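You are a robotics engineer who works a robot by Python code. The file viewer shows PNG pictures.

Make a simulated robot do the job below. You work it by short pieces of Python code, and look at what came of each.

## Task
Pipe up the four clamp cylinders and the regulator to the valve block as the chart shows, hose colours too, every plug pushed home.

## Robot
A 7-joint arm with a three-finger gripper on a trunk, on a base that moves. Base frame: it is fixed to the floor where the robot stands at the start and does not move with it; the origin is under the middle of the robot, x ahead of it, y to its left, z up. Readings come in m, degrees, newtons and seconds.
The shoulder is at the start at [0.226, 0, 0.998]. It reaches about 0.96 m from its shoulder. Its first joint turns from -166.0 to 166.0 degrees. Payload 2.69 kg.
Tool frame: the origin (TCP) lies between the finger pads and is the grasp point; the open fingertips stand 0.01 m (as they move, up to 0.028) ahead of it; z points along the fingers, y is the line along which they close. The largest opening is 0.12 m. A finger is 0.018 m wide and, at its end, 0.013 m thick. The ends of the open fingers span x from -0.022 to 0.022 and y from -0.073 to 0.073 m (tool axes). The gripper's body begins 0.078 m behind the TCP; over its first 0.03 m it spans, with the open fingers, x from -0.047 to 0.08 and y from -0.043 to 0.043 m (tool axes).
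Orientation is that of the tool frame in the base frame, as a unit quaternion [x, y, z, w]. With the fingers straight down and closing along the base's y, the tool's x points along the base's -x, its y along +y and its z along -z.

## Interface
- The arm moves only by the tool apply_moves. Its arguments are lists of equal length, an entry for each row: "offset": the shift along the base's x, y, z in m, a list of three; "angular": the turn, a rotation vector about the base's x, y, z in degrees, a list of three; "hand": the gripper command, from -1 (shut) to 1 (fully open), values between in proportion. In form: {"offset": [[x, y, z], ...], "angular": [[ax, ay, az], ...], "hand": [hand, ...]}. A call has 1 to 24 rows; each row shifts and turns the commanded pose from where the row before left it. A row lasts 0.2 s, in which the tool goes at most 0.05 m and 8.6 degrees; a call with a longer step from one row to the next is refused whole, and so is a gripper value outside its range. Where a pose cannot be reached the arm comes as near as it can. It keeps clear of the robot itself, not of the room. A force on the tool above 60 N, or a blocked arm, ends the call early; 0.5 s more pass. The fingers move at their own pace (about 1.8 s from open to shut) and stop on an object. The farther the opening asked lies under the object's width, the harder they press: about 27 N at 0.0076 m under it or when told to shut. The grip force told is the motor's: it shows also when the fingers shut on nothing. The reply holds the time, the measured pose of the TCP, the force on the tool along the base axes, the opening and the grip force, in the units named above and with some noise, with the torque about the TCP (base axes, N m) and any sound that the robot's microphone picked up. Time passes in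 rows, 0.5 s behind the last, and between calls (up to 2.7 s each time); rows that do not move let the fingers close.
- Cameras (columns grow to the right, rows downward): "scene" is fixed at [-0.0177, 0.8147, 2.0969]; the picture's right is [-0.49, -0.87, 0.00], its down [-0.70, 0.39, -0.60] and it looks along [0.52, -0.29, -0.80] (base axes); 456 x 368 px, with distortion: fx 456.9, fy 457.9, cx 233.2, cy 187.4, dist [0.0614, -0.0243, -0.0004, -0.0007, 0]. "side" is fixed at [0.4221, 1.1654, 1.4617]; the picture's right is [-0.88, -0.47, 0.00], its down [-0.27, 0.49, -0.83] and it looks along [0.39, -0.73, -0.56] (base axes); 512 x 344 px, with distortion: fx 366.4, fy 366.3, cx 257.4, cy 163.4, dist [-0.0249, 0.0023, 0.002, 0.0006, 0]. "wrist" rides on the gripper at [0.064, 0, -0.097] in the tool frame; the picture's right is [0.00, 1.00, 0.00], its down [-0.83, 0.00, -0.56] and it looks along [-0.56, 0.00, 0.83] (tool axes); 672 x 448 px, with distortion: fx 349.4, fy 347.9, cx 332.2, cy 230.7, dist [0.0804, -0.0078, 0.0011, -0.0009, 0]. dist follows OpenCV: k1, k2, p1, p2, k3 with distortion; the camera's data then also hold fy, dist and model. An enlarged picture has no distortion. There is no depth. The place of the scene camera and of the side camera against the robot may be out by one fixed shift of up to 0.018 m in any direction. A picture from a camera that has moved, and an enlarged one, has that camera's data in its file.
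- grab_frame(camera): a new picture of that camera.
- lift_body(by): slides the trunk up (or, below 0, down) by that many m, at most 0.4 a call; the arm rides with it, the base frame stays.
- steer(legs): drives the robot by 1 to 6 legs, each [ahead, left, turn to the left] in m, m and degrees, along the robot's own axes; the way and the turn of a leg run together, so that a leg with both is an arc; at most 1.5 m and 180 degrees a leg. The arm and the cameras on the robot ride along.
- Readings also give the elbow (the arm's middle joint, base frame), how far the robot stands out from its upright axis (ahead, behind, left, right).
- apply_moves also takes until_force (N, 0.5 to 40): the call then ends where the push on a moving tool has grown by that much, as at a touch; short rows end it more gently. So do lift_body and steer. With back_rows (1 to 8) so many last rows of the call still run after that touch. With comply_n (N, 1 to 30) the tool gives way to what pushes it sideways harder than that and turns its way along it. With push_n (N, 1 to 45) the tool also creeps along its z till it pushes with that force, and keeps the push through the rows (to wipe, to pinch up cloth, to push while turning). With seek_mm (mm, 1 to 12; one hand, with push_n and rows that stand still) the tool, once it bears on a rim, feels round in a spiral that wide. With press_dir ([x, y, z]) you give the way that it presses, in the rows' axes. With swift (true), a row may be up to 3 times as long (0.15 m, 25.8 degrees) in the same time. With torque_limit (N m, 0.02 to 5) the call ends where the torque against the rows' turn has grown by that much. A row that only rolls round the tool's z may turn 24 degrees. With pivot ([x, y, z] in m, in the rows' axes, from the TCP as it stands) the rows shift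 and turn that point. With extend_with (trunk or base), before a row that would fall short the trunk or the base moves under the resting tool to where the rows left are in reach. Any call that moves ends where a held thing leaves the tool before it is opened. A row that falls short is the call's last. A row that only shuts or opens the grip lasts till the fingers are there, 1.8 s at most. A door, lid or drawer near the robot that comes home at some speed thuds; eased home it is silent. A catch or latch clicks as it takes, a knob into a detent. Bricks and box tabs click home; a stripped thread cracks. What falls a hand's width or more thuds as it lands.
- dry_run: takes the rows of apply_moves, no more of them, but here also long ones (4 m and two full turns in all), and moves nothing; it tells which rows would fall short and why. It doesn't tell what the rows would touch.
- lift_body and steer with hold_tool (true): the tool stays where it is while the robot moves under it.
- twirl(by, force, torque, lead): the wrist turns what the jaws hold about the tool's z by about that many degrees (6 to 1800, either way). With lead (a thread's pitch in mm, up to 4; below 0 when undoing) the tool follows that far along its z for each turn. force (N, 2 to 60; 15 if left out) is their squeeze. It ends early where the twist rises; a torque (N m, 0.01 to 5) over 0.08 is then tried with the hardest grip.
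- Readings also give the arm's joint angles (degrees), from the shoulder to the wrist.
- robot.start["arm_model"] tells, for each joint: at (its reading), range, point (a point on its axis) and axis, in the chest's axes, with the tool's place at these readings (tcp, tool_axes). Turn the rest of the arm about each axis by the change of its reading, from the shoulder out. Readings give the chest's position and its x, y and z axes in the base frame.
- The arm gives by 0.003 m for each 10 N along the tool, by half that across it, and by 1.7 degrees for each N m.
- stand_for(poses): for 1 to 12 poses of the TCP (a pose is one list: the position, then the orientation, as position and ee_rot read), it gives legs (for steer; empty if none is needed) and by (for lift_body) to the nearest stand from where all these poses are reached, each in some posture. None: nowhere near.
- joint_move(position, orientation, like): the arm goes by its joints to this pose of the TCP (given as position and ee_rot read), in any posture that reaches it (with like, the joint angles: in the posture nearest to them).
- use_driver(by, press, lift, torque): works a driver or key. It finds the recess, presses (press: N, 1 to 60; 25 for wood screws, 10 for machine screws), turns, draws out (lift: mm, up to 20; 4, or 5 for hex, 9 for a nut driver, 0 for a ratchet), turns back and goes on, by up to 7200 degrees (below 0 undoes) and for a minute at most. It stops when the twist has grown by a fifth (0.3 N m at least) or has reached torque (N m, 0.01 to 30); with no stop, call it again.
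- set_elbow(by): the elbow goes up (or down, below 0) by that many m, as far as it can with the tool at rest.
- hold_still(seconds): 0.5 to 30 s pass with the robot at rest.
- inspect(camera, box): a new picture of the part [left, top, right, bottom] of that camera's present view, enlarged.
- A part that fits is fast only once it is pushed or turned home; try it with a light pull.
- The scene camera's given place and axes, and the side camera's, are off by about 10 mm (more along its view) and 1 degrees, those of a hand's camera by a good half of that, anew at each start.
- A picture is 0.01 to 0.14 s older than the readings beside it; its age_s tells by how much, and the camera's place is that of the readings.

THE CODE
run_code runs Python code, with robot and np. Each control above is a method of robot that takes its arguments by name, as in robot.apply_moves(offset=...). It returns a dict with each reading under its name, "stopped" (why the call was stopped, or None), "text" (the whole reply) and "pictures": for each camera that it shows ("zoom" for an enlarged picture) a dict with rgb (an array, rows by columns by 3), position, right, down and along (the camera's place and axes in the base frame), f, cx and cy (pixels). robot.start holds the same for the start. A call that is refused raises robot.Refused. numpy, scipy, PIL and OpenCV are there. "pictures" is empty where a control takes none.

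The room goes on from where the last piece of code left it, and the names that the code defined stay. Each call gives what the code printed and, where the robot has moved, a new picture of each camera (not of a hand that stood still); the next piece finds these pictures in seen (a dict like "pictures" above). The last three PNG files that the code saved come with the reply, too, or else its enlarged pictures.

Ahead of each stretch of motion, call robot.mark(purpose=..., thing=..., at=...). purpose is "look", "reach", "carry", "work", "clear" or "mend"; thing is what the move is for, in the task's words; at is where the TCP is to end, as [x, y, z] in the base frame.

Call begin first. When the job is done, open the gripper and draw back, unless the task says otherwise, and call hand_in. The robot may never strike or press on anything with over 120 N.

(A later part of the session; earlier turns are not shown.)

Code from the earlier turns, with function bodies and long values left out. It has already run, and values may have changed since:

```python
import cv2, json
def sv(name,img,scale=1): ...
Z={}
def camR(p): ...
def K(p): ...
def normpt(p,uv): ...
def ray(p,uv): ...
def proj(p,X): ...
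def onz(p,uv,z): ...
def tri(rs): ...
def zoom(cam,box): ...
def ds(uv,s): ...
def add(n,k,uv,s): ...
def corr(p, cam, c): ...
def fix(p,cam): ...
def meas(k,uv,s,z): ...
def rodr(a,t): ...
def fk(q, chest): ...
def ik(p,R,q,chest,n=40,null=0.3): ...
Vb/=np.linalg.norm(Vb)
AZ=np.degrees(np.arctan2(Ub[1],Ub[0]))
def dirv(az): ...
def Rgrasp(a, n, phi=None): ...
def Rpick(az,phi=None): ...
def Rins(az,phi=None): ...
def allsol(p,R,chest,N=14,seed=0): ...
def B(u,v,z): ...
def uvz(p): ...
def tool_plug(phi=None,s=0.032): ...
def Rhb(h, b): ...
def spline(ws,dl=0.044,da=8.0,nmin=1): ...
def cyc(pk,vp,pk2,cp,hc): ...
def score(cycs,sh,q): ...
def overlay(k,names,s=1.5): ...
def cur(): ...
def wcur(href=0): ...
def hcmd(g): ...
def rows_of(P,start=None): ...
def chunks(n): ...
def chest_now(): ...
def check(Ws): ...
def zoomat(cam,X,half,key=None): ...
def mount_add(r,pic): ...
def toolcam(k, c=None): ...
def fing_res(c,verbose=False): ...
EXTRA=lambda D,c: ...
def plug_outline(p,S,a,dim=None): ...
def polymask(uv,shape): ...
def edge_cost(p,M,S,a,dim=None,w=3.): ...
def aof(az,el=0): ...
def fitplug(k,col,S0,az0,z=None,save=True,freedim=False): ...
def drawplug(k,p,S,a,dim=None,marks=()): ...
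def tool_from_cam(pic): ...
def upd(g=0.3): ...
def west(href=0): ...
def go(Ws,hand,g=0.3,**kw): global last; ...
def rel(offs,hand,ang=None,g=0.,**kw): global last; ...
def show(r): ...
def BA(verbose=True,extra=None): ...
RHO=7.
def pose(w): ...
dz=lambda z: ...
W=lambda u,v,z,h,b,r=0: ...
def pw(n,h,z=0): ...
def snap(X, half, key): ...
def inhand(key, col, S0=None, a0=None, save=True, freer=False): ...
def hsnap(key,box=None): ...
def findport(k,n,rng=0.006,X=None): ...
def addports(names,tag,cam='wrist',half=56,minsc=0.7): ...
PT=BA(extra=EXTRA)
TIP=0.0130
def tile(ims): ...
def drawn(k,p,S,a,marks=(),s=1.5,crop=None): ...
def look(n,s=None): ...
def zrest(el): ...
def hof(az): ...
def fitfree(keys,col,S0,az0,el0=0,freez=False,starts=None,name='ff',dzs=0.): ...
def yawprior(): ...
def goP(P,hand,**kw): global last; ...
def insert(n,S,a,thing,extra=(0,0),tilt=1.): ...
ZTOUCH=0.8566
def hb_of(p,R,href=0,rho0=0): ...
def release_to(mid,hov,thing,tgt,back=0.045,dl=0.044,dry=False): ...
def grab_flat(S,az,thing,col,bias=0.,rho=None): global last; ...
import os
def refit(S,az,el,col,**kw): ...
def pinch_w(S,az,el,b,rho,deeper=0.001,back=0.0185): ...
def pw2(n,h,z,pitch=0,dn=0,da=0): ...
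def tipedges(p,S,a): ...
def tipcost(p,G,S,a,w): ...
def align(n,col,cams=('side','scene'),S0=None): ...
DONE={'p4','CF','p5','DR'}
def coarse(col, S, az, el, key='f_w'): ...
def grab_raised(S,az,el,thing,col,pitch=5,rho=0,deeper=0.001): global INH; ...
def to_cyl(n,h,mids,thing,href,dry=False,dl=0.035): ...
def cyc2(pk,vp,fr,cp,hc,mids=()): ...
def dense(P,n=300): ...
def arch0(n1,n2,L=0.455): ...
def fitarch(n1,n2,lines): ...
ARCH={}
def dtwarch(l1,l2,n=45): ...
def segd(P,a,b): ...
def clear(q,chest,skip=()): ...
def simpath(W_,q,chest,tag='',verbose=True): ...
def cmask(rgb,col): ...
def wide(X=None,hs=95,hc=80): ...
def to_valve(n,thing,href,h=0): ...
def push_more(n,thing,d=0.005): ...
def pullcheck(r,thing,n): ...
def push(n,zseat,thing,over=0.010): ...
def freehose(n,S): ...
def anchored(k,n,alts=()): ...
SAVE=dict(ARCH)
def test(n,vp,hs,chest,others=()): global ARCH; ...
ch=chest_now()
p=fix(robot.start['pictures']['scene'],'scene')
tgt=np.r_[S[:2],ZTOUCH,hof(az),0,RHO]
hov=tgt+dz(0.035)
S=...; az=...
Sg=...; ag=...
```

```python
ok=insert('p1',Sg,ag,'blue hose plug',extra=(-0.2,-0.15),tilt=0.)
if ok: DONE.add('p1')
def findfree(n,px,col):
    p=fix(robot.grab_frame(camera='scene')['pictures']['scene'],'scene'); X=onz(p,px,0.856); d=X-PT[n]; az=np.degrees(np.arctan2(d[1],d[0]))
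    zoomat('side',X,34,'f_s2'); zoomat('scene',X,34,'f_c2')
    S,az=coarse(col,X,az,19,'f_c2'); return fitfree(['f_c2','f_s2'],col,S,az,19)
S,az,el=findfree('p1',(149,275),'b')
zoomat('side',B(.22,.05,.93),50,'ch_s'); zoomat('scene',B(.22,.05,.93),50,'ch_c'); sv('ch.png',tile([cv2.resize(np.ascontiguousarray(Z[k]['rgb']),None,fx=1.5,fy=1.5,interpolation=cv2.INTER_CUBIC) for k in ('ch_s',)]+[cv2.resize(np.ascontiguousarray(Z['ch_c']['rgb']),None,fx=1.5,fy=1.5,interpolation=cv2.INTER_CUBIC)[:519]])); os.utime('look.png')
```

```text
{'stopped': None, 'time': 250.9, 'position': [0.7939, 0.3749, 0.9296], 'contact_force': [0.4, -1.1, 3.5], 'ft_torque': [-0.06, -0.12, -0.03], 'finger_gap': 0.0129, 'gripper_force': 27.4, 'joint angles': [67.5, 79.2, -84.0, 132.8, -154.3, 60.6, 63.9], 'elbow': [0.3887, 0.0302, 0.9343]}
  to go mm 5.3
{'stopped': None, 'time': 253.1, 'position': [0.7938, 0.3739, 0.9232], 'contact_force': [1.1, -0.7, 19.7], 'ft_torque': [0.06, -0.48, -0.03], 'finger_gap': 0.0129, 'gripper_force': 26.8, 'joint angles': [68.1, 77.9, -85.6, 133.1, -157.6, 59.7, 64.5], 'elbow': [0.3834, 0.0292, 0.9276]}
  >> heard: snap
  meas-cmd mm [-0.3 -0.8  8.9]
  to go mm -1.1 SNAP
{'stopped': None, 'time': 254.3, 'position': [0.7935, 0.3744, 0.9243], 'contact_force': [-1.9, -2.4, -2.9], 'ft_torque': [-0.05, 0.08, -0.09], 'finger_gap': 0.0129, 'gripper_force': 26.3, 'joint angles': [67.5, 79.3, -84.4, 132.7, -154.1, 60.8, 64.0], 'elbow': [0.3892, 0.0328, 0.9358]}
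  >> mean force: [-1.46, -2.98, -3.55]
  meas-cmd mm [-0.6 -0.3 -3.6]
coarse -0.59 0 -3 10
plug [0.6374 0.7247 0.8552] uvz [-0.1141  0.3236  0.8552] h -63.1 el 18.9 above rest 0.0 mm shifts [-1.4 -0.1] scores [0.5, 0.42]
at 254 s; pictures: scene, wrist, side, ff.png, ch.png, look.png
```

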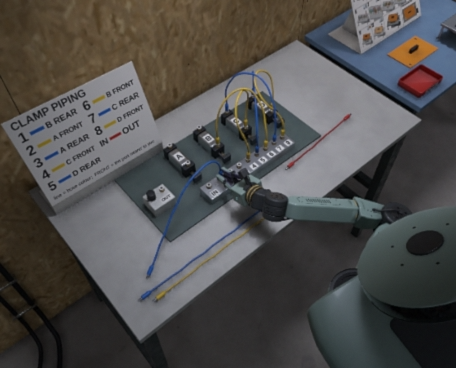

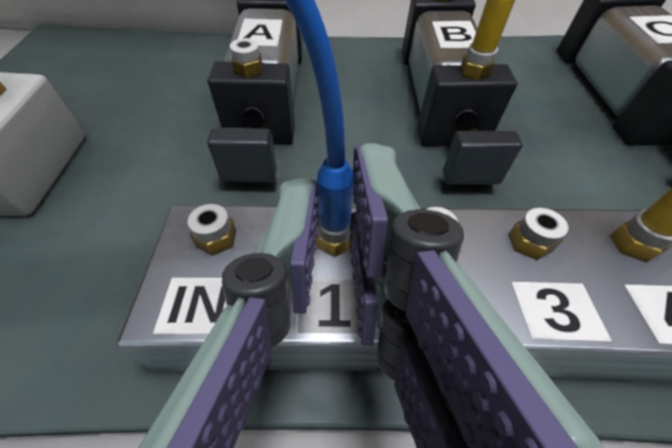

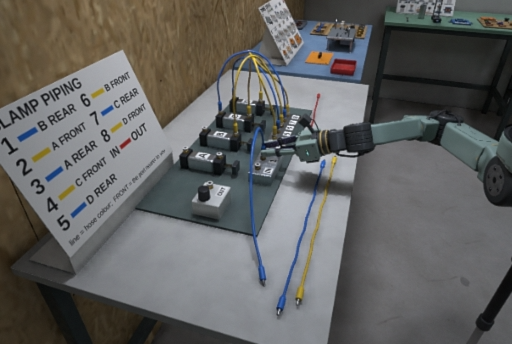

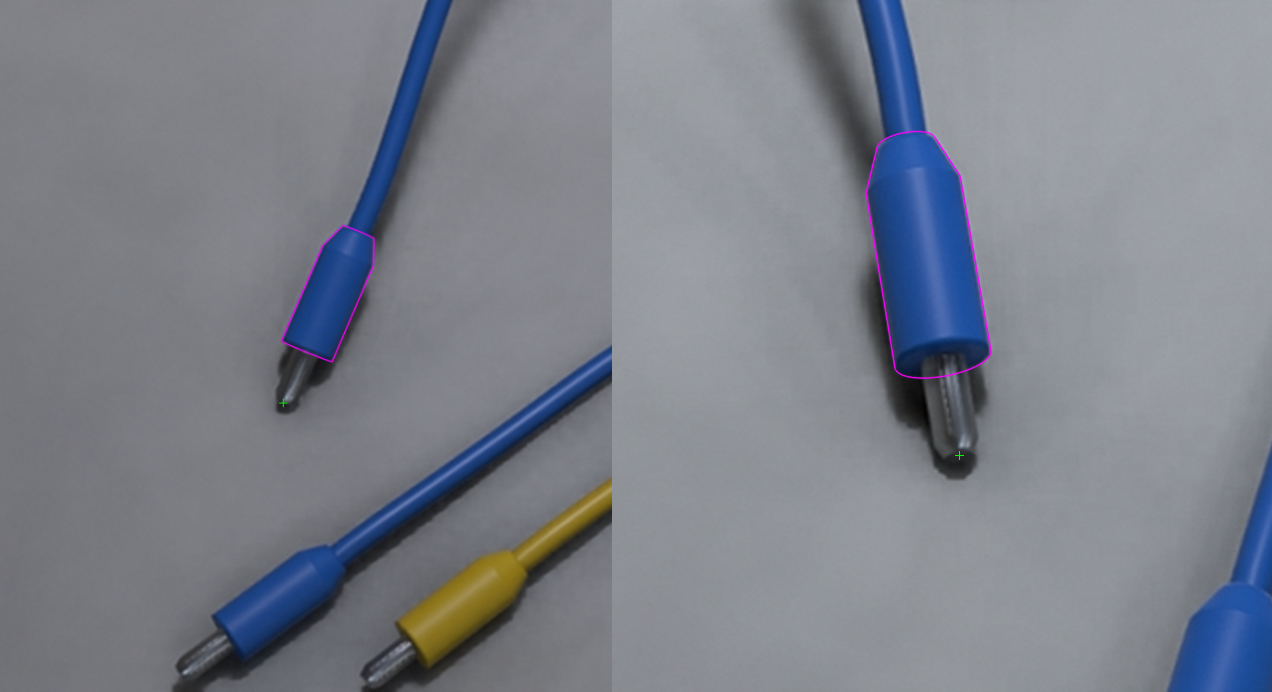

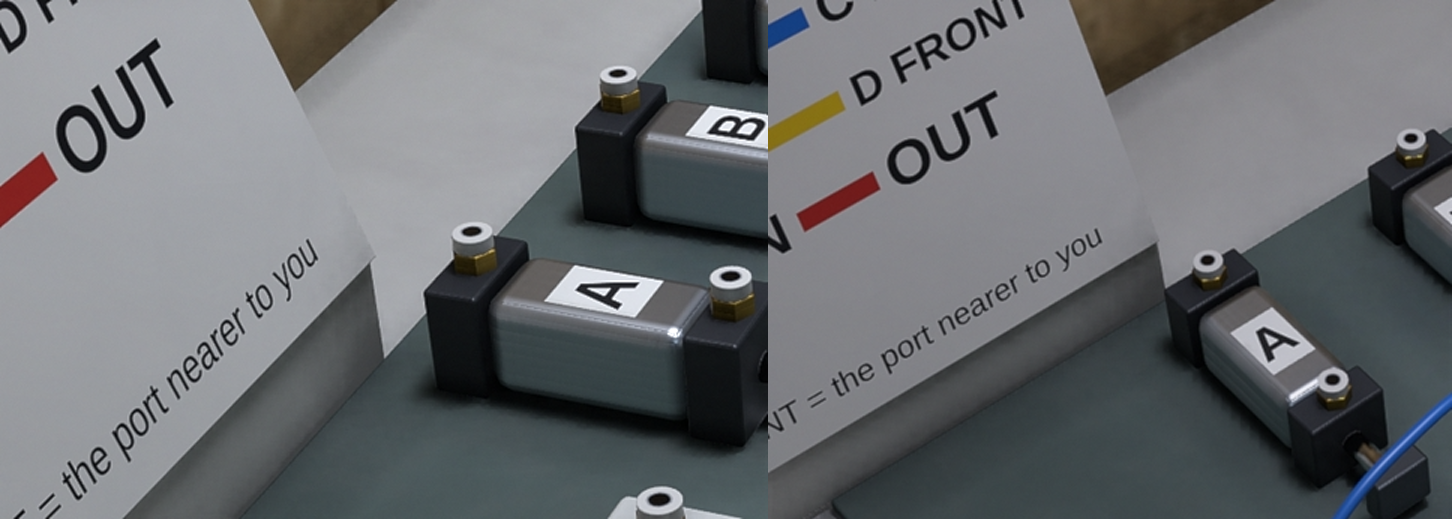

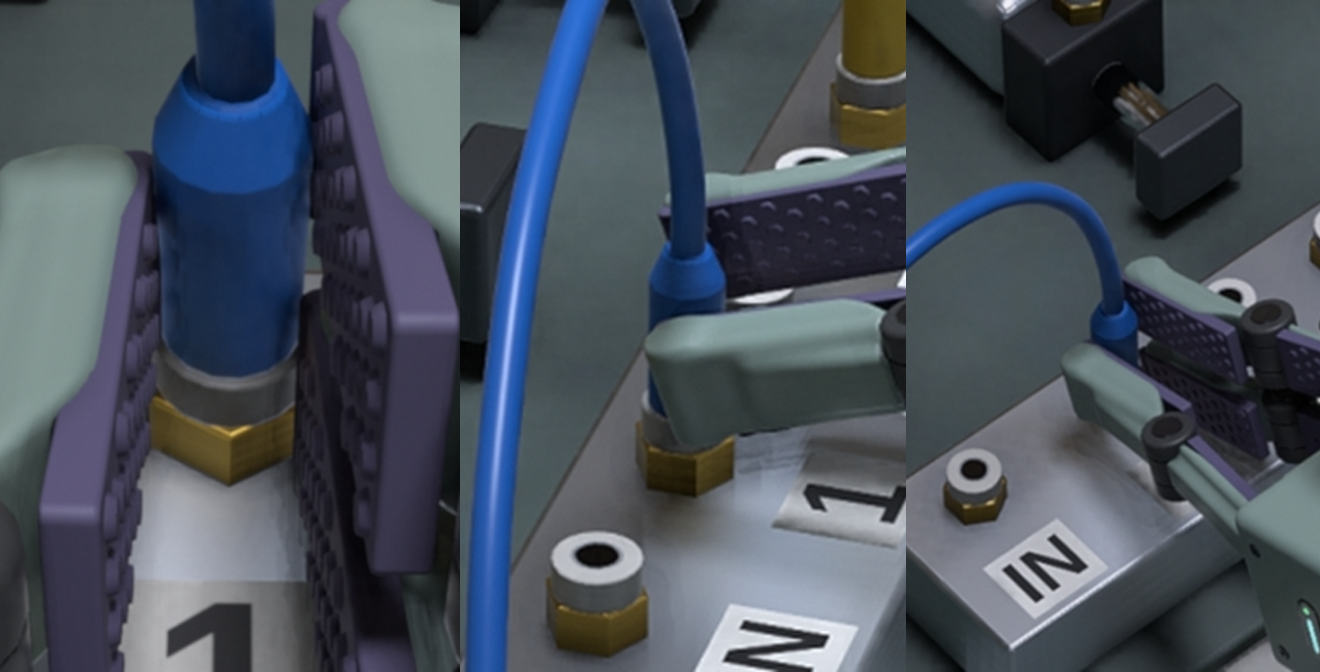

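```python
c1,e=tri([ray(fix(Z['ch_s'],'side'),ds((374,258),1.5)),ray(fix(Z['ch_c'],'scene'),ds((390,242),1.5))]); print(uvz(c1),e)
P0=robot.start['pictures']; c2,e=tri([ray(fix(P0['side'],'side'),(123,50)),ray(fix(P0['scene'],'scene'),(132,61))]); print(uvz(c2),e)
ARCH['chart']=np.array([c1+(c2-c1)*s+Vb*t for s in np.linspace(0,1,14) for t in np.linspace(0,.42,22)])
ARCH['free']=freehose('p1',S)
tgt=pinch_w(S,az,el,el-5,0); hov=tgt+dz(0.035)
if release_to([W(-0.125,0.11,0.96,-30,55)],hov,'blue hose, second plug (for B rear)',tgt,back=0.055):
    S,az,el=refit(S,az,el,'b')
del ARCH['free']
```

```text
[0.2533 0.0044 0.8997] [np.float64(0.00034303234239430963), np.float64(0.0003430323423942326)]
[0.3554 0.0027 1.1812] [np.float64(0.0004122292294556143), np.float64(0.00041222922945524654)]
model 15 err 0.0000 q [  4. 106. -84.  84. -71.  94. 134.] minmarg [90.  9. 63.  0. 12. 10. 38.] elbow zmin 0.93 clear 0.039 fing-free row 12
dry: every row is in reach
{'stopped': None, 'time': 255.4, 'position': [0.7832, 0.3735, 0.9245], 'contact_force': [-1.1, 0.0, 0.4], 'ft_torque': [0.02, -0.02, 0.04], 'finger_gap': 0.0227, 'gripper_force': 0.1, 'joint angles': [68.9, 79.5, -84.7, 134.8, -154.9, 61.0, 65.1], 'elbow': [0.3827, 0.026, 0.9346]}
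  meas-cmd mm [ 0.9  1.1 -2.4]
{'stopped': None, 'time': 258.9, 'position': [0.647, 0.7136, 0.9186], 'contact_force': [-1.0, 0.0, 0.7], 'ft_torque': [0.04, -0.01, -0.03], 'finger_gap': 0.0227, 'gripper_force': 0.0, 'joint angles': [3.8, 102.2, -80.1, 83.8, -75.1, 97.8, 134.8], 'elbow': [0.5745, 0.3561, 1.074]}
  meas-cmd mm [ 1.2 -0.1 -2.6] deg [-0.44  0.02 -0.19]
plug [0.6371 0.7269 0.855 ] uvz [-0.114   0.3259  0.855 ] h -62.4 el 17.8 above rest 0.0 mm shifts [-0.7 -1.9  1.8 -1.7] scores [0.51, 0.49, 0.18]
at 259 s; pictures: scene, wrist, side, ff.png
```

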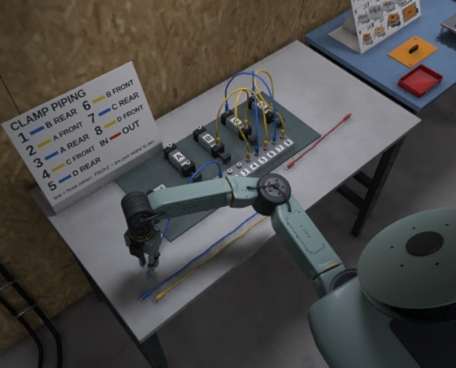

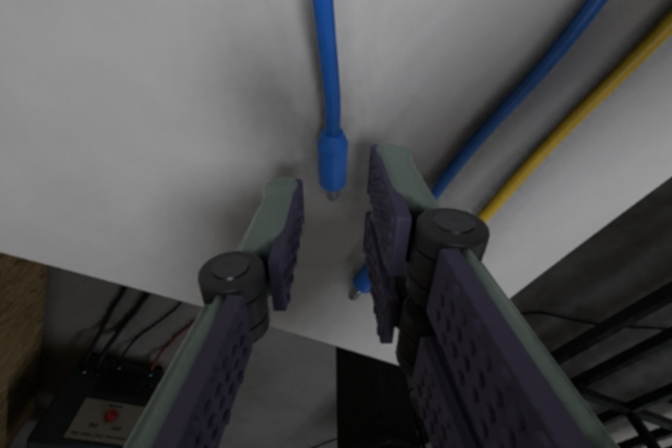

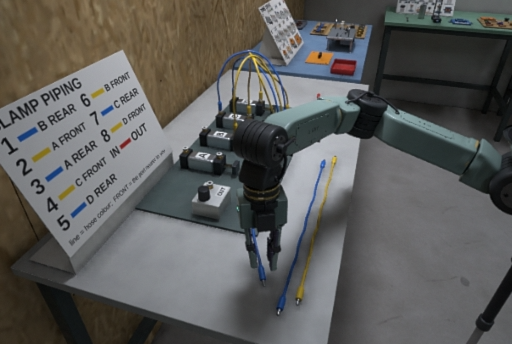

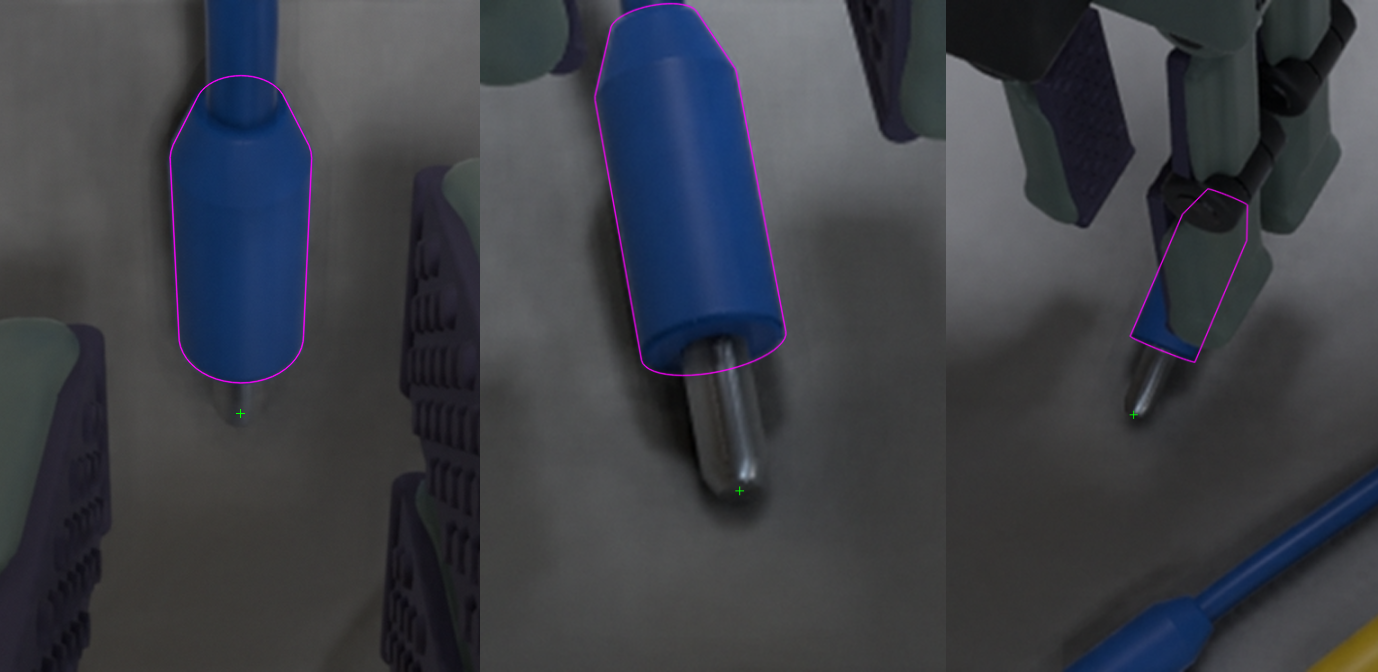

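```python
ok=grab_raised(S,az,el,'blue hose, second plug (for B rear)','b'); print(ok)
MID=[W(0.02,0.17,0.995,-60,55),W(.15,-0.035,1.01,-58,80),W(.207,-.122,0.985,-58,85)]
Ws=to_cyl('BR',-58,MID,'blue hose, plug',-62,dry=True)
```

```text
{'stopped': None, 'time': 261.3, 'position': [0.6473, 0.7167, 0.8844], 'contact_force': [0.0, 1.3, 0.7], 'ft_torque': [-0.01, -0.01, 0.0], 'finger_gap': 0.0133, 'gripper_force': 27.0, 'joint angles': [5.0, 99.3, -81.7, 86.4, -77.0, 94.2, 134.3], 'elbow': [0.5809, 0.3482, 1.0595]}
  >> mean force: [-0.02, -0.05, 0.1]
  meas-cmd mm [ 1.3  1.1 -1.4] deg [ 0.25 -0.44  0.09]
in hand: along,y,n (mm), pitch,yaw [-2.57 -0.06  0.63  5.24 -0.14] score 0.53
True
model 20 err 0.0000 q [   8.  105. -110.   50. -132.   83.   92.] minmarg [155.   4.  37.  47.  32.   5.  38.] elbow zmin 1.07 clear 0.055 fing-BF row 19
dry: every row is in reach
at 261 s; pictures: scene, wrist, side, ih.png
```

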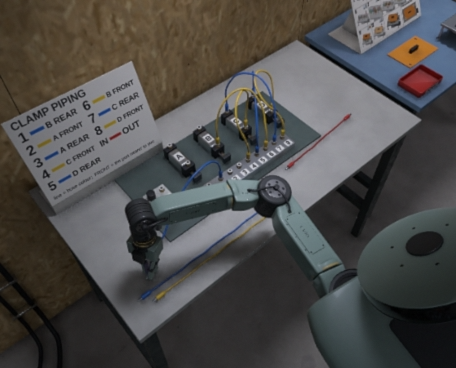

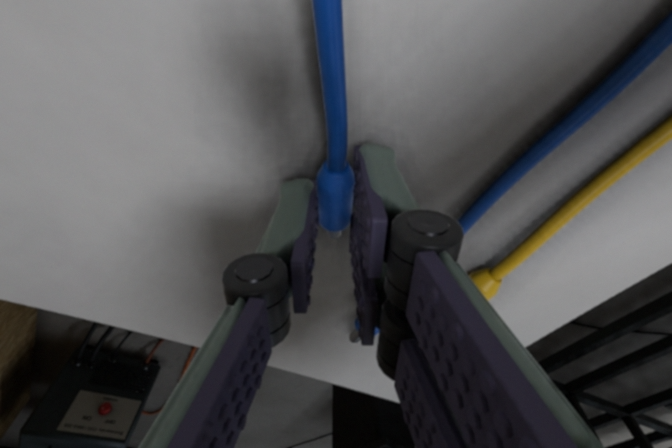

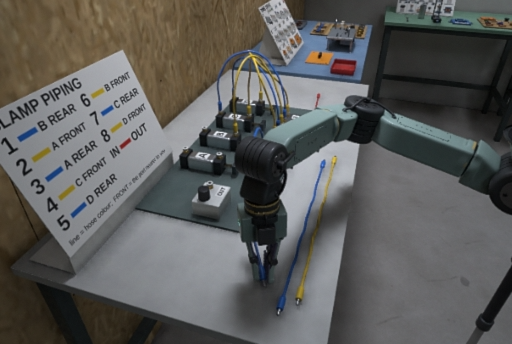

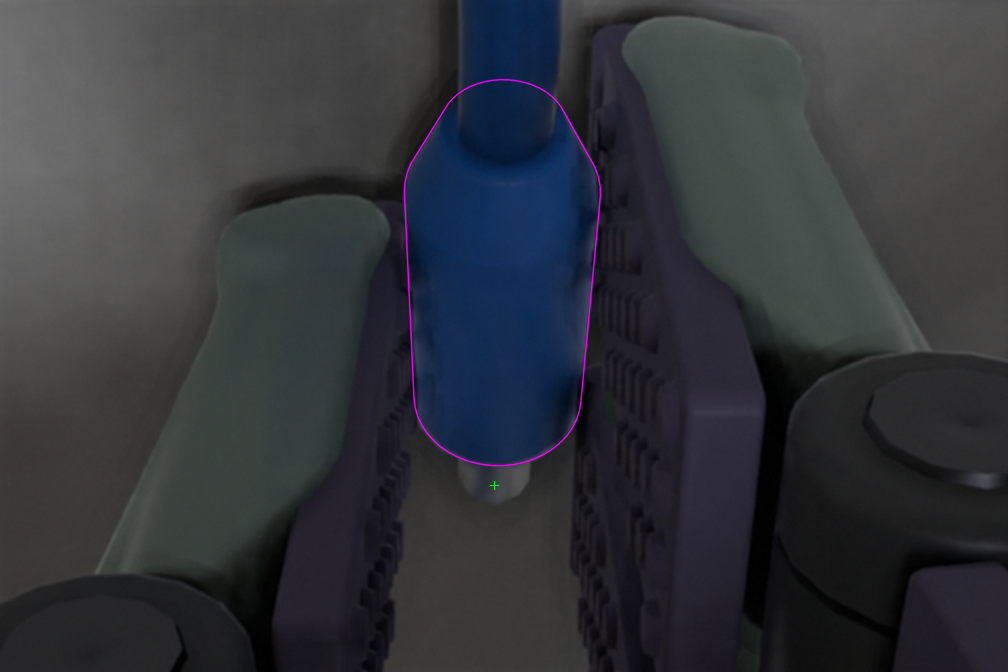

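```python
INH=[-2.5,0,0.5,5.2,0]
if to_cyl('BR',-58,MID,'blue hose, plug',-62):
    wide(B(.1,-.1,1.03)); Sg,ag=align('BR','b',S0=INH)
```

```text
model 20 err 0.0000 q [   8.  105. -110.   50. -132.   83.   92.] minmarg [155.   4.  37.  47.  32.   5.  38.] elbow zmin 1.07 clear 0.055 fing-BF row 19
dry: every row is in reach
{'stopped': None, 'time': 265.8, 'position': [1.0262, 0.3583, 0.9631], 'contact_force': [-0.7, -0.4, -0.4], 'ft_torque': [0.01, 0.03, 0.02], 'finger_gap': 0.0133, 'gripper_force': 27.1, 'joint angles': [8.2, 106.1, -113.2, 50.0, -129.1, 81.5, 93.1], 'elbow': [0.5757, 0.3263, 1.0837]}
  meas-cmd mm [-1.1 -0.5  0.4] deg [-0.16  0.09  0.17]
  anchor al_wrist BR shift mm [-0.5  1.3 -0.8] sc 1.00
  no anchor in al_side
  no anchor in al_scene
in hand along,y,n mm / pitch,yaw [-3.2  -0.45  0.17  6.52  0.87] scores [0.36, -0.0, 0.13]
tip - hole: n -1.4 y -0.8 z 12.1 mm; lean n 1.3 y -0.8 deg
at 272 s; pictures: scene, wrist, side, ar_s.png, ar_c.png, al.png
```

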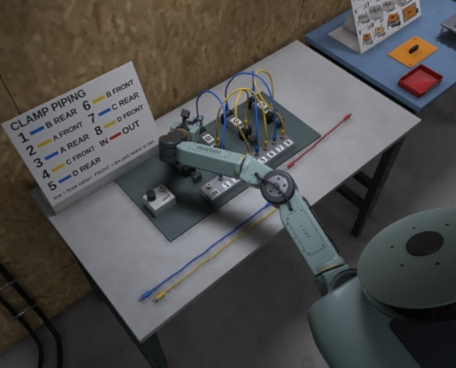

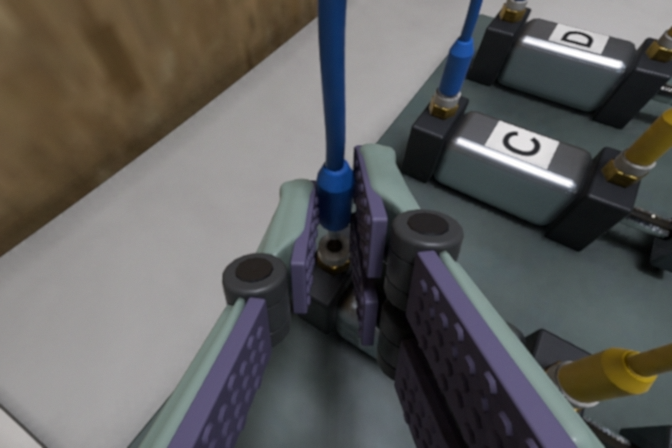

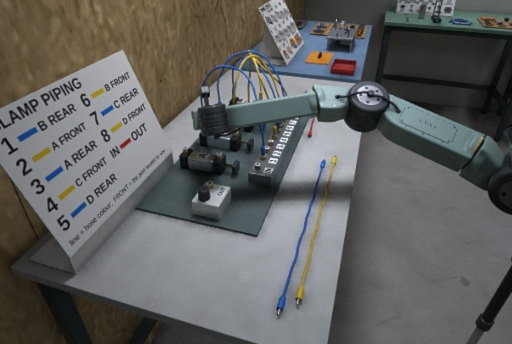

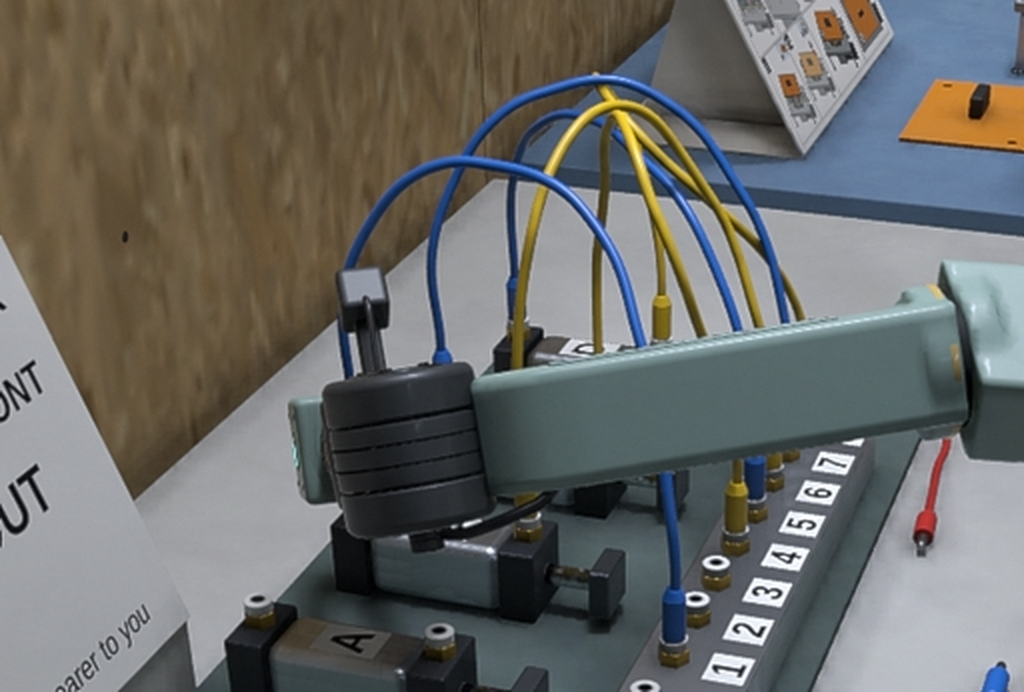

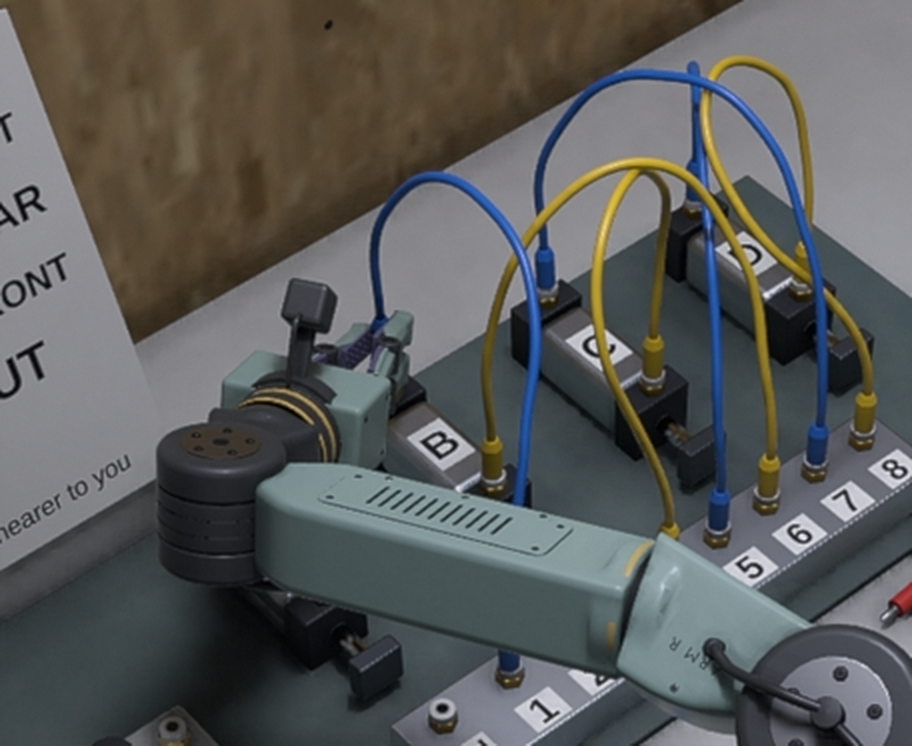

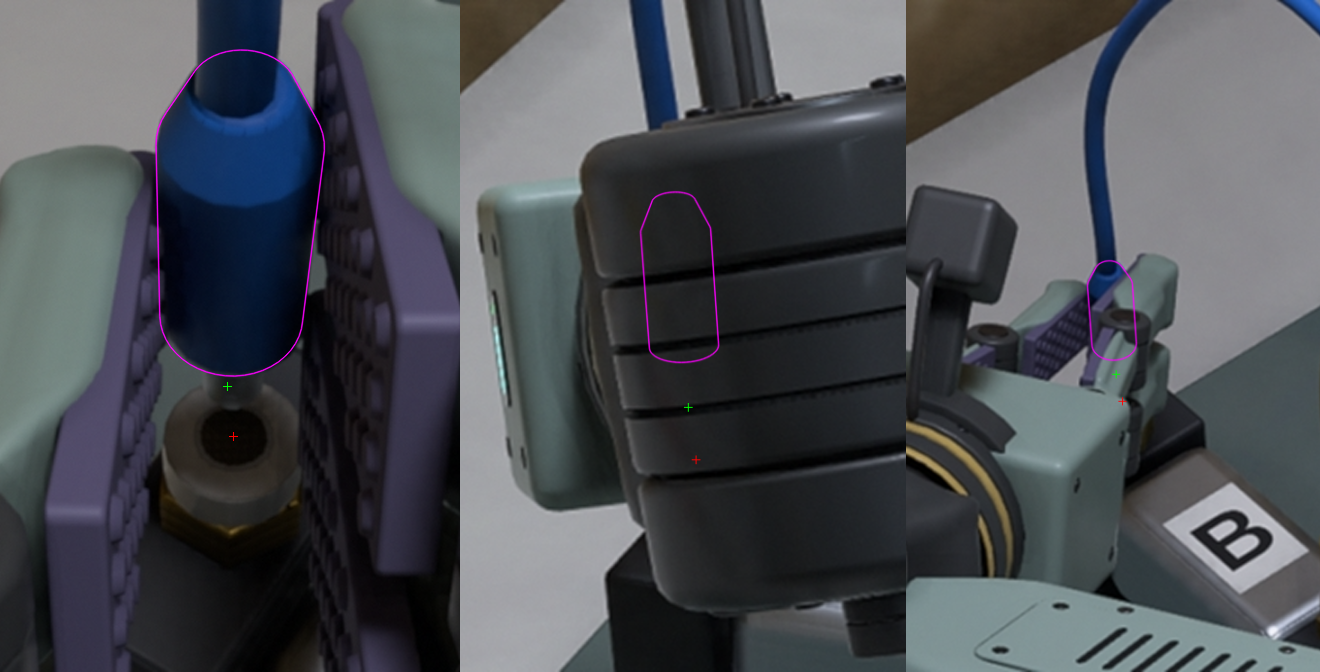

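```python
ok=insert('BR',Sg,ag,'blue hose plug',extra=(0.,-0.4),tilt=0.)
print(ok)
```

```text
{'stopped': None, 'time': 274.8, 'position': [1.0277, 0.3564, 0.9443], 'contact_force': [3.8, -1.3, 2.6], 'ft_torque': [-0.04, -0.14, 0.03], 'finger_gap': 0.0133, 'gripper_force': 26.7, 'joint angles': [8.5, 104.8, -113.9, 50.9, -130.1, 81.1, 95.2], 'elbow': [0.5732, 0.3245, 1.0791]}
  to go mm 6.6
{'stopped': None, 'time': 276.8, 'position': [1.0281, 0.3575, 0.9368], 'contact_force': [4.5, 0.5, 17.3], 'ft_torque': [-0.28, -0.3, 0.06], 'finger_gap': 0.0133, 'gripper_force': 27.1, 'joint angles': [8.5, 104.2, -114.5, 51.5, -131.4, 81.0, 96.7], 'elbow': [0.5778, 0.3234, 1.0703]}
  >> heard: snap
  meas-cmd mm [0.5 0.2 9.1]
  to go mm -0.9 SNAP
{'stopped': None, 'time': 278.1, 'position': [1.0286, 0.3573, 0.9372], 'contact_force': [2.7, -0.7, -3.6], 'ft_torque': [0.05, -0.06, 0.01], 'finger_gap': 0.0133, 'gripper_force': 27.2, 'joint angles': [8.5, 104.5, -113.8, 50.9, -130.0, 81.0, 95.2], 'elbow': [0.5744, 0.3226, 1.0741]}
  >> mean force: [2.16, -0.51, -3.25]
  meas-cmd mm [ 1.  -0.  -3.6]
True
at 278 s; pictures: scene, wrist, side, look.png
```

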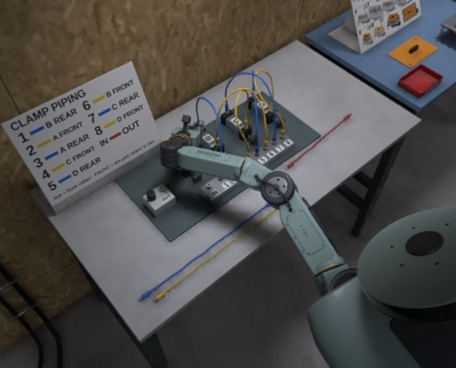

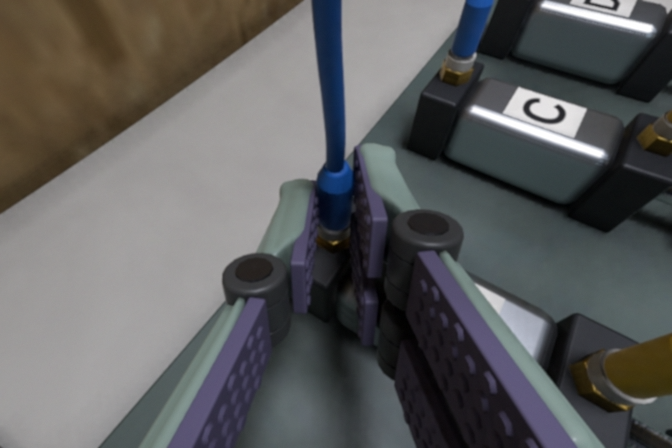

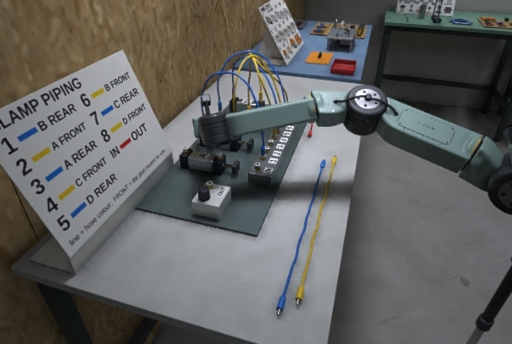

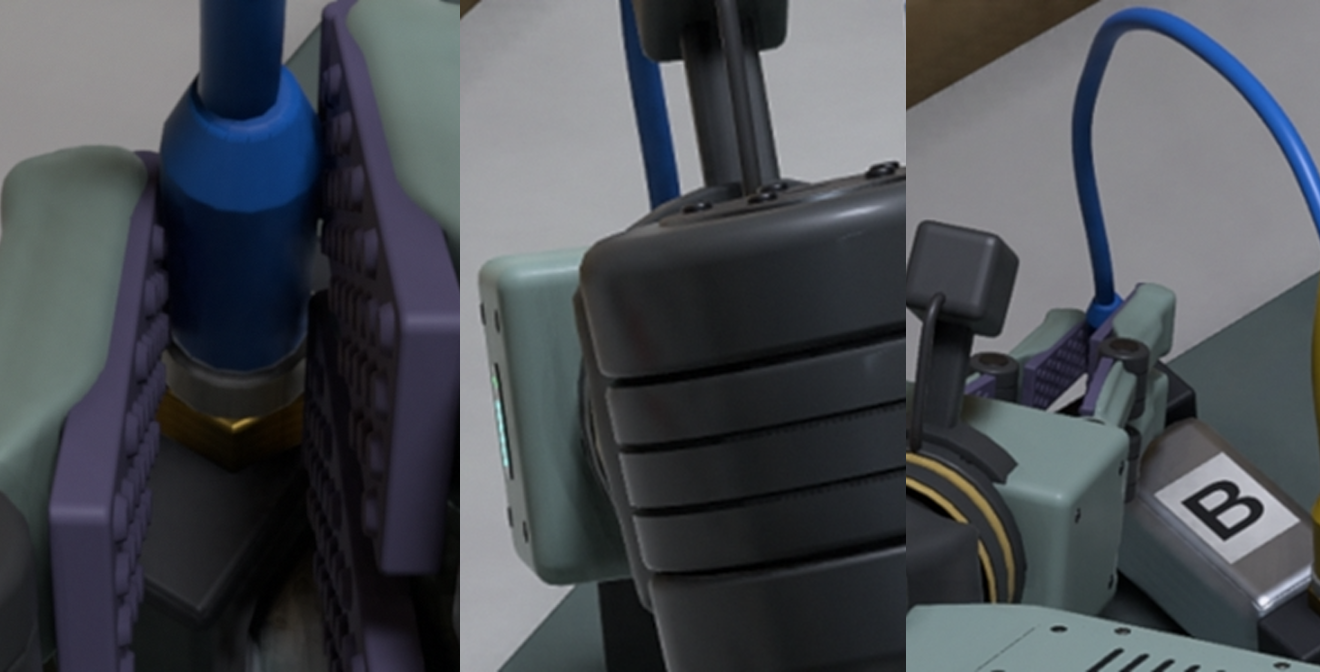

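```python
DONE.add('BR')
ARCH['BR']=dense(arch0('p1','BR'),120)
import inspect as _ins
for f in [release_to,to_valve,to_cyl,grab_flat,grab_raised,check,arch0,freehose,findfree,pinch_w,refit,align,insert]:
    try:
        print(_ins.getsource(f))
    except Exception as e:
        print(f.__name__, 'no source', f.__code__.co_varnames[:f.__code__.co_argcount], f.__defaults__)
print(ARCH.keys(), DONE)
print({k:np.round(uvz(v),4).tolist() for k,v in PT.items()})
```

```text
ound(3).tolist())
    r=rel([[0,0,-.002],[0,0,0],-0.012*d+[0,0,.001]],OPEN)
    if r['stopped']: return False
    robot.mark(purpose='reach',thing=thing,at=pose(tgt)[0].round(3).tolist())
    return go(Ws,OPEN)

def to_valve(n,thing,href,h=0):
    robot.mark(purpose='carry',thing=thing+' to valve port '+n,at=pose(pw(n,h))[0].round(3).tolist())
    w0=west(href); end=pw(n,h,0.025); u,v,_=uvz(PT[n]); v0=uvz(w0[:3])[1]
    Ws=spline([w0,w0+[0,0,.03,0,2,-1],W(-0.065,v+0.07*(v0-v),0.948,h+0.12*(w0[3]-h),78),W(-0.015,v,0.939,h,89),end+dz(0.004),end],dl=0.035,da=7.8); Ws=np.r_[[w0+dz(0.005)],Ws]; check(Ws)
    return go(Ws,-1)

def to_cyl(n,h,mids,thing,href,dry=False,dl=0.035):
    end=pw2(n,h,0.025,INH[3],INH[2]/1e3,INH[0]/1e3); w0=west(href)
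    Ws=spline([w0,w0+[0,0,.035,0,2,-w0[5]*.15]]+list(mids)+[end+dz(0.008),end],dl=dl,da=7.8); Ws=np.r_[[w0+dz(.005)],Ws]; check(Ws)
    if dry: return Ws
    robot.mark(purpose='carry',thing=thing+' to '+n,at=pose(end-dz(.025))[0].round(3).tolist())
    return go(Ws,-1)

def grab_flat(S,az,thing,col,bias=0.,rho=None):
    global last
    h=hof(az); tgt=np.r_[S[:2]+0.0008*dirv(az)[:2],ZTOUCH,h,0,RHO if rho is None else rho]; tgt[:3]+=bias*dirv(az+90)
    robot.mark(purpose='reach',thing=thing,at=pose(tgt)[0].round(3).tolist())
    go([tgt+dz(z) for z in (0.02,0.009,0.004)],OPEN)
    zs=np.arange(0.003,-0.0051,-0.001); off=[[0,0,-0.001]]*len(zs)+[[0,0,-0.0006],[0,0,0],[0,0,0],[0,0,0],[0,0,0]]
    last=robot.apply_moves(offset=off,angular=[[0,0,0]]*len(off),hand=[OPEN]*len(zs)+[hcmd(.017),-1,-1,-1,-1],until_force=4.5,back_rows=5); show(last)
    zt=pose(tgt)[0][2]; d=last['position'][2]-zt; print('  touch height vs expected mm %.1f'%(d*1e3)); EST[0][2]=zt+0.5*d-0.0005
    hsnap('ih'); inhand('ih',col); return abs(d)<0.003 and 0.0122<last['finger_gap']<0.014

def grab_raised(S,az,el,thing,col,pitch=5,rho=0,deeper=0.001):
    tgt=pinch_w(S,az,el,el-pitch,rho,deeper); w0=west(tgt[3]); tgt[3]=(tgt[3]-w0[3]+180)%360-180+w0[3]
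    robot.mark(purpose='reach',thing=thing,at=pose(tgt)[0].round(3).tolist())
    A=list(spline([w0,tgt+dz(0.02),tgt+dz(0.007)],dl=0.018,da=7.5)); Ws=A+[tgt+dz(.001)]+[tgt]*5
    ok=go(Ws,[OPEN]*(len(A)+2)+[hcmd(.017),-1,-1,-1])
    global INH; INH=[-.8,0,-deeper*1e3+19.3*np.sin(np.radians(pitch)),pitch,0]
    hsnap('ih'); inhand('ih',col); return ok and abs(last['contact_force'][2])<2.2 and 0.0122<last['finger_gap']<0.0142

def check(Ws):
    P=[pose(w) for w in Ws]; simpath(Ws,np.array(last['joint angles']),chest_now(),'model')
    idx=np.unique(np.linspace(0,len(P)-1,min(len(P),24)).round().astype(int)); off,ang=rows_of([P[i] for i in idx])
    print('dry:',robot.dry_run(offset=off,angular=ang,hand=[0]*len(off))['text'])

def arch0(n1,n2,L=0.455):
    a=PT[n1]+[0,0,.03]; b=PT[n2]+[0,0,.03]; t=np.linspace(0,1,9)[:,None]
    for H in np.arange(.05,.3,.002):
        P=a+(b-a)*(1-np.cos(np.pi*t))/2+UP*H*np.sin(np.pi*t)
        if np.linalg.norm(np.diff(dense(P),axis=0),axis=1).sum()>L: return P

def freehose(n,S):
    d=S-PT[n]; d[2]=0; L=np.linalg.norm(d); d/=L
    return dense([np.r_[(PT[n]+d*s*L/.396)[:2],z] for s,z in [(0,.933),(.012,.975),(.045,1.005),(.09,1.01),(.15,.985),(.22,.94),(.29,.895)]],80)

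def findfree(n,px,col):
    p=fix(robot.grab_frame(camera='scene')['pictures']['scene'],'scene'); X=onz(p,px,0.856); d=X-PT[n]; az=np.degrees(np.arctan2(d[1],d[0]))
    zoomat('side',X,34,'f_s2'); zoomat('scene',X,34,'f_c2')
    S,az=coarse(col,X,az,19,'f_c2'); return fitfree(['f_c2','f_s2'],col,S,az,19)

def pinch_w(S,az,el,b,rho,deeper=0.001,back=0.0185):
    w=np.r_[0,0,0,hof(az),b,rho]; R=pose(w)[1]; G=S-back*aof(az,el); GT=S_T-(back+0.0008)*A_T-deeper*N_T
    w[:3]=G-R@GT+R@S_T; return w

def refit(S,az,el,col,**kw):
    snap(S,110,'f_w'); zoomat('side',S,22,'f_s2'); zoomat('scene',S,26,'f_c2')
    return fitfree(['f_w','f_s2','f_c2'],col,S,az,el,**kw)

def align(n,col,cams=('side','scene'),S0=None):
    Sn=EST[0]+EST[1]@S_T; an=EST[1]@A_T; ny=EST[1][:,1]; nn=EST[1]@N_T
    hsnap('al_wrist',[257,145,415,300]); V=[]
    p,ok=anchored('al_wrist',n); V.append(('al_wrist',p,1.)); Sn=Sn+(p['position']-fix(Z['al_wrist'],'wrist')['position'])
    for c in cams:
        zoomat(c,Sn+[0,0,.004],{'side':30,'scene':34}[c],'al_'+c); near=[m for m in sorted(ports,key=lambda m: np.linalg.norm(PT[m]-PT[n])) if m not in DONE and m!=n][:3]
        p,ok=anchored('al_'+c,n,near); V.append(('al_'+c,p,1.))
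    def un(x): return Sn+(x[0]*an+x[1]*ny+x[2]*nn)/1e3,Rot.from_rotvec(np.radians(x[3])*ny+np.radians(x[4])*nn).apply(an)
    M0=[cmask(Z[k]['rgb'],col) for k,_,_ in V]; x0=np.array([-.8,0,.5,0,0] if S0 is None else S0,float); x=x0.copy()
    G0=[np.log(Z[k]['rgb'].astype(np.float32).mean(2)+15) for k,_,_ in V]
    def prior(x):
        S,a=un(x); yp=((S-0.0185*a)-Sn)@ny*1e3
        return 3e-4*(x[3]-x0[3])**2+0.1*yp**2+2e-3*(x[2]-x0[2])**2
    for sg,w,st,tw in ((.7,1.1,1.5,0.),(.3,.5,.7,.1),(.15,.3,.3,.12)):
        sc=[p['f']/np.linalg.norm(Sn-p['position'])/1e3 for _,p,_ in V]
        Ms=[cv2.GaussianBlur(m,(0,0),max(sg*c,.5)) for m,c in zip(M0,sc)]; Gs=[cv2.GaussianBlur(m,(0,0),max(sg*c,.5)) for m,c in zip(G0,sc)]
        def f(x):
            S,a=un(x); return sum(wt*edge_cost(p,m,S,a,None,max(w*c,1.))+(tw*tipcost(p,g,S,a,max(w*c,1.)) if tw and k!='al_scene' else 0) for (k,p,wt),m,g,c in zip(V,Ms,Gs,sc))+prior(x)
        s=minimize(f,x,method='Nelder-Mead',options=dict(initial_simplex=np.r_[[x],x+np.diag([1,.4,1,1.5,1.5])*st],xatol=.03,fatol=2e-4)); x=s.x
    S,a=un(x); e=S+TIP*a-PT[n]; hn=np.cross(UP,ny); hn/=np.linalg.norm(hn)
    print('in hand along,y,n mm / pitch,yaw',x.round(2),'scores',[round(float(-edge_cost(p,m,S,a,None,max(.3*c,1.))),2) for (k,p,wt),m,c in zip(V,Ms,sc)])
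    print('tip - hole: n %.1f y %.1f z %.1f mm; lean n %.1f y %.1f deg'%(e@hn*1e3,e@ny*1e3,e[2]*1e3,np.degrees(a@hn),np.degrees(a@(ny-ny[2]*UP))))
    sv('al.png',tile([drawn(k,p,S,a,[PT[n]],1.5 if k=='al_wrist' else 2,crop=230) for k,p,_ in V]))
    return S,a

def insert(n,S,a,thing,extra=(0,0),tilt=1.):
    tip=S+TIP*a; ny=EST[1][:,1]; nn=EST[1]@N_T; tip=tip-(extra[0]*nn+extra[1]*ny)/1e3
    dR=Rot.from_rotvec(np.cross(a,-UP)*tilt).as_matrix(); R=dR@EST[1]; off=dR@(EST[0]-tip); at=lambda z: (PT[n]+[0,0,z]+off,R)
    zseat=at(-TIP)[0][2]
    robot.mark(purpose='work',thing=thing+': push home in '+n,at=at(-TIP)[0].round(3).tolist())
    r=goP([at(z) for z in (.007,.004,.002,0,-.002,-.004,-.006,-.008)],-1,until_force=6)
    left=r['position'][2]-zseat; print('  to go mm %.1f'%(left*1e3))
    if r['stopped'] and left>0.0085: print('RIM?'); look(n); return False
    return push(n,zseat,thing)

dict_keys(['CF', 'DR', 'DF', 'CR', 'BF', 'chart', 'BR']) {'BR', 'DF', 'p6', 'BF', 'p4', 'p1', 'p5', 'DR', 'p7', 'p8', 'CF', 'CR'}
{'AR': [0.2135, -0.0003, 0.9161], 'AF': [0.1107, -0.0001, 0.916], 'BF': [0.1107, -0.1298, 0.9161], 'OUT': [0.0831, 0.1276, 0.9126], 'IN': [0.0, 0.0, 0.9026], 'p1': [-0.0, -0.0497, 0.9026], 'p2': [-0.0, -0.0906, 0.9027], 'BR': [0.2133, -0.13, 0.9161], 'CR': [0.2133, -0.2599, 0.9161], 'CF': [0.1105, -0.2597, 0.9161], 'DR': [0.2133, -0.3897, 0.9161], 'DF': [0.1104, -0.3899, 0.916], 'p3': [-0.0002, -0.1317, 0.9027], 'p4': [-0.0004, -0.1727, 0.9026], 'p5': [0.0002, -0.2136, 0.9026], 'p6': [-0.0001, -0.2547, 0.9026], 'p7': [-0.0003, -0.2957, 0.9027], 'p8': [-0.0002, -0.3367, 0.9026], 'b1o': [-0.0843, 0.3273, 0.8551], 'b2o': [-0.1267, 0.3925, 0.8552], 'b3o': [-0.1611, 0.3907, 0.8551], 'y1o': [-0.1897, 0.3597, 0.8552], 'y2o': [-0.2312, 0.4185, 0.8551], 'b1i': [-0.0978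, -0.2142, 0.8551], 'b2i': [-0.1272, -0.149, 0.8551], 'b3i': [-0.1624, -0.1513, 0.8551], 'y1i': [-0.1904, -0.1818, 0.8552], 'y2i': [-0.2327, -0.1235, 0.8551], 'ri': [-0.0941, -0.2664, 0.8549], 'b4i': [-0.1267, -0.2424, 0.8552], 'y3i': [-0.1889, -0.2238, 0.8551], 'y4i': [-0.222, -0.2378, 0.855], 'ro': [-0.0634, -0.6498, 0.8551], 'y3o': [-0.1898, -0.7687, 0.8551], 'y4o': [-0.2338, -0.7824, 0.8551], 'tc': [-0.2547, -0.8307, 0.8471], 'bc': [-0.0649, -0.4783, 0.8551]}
at 278 s; pictures: none, as the robot has not moved
```

```python
print(west(-58), uvz(west(-58)[:3]))
```

```text
[ 1.04393816e+00  3.39670370e-01  9.16730183e-01 -5.79493114e+01
  8.48186416e+01  1.44453811e-06] [ 0.2129 -0.1309  0.9167]
at 278 s; pictures: none, as the robot has not moved
```

```python
S=PT['b3i']+TIP*Vb; az0=AZ-90
zoomat('scene',S,26,'f_c2'); zoomat('side',S,22,'f_s2')
wide(B(.05,-.08,1.0))
sv('t.png',tile([Z['f_c2']['rgb'],Z['f_s2']['rgb']]))
print(uvz(ARCH['BR'][::12]) if False else np.array([uvz(p) for p in ARCH['BR'][::12]]).round(3))
```

```text
[[-0.    -0.05   0.933]
 [ 0.004 -0.051  0.978]
 [ 0.015 -0.055  1.023]
 [ 0.035 -0.063  1.063]
 [ 0.064 -0.074  1.097]
 [ 0.104 -0.089  1.113]
 [ 0.146 -0.105  1.103]
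 [ 0.178 -0.117  1.073]
 [ 0.199 -0.125  1.032]
 [ 0.21  -0.129  0.988]]
at 278 s; pictures: ar_s.png, ar_c.png, t.png
```

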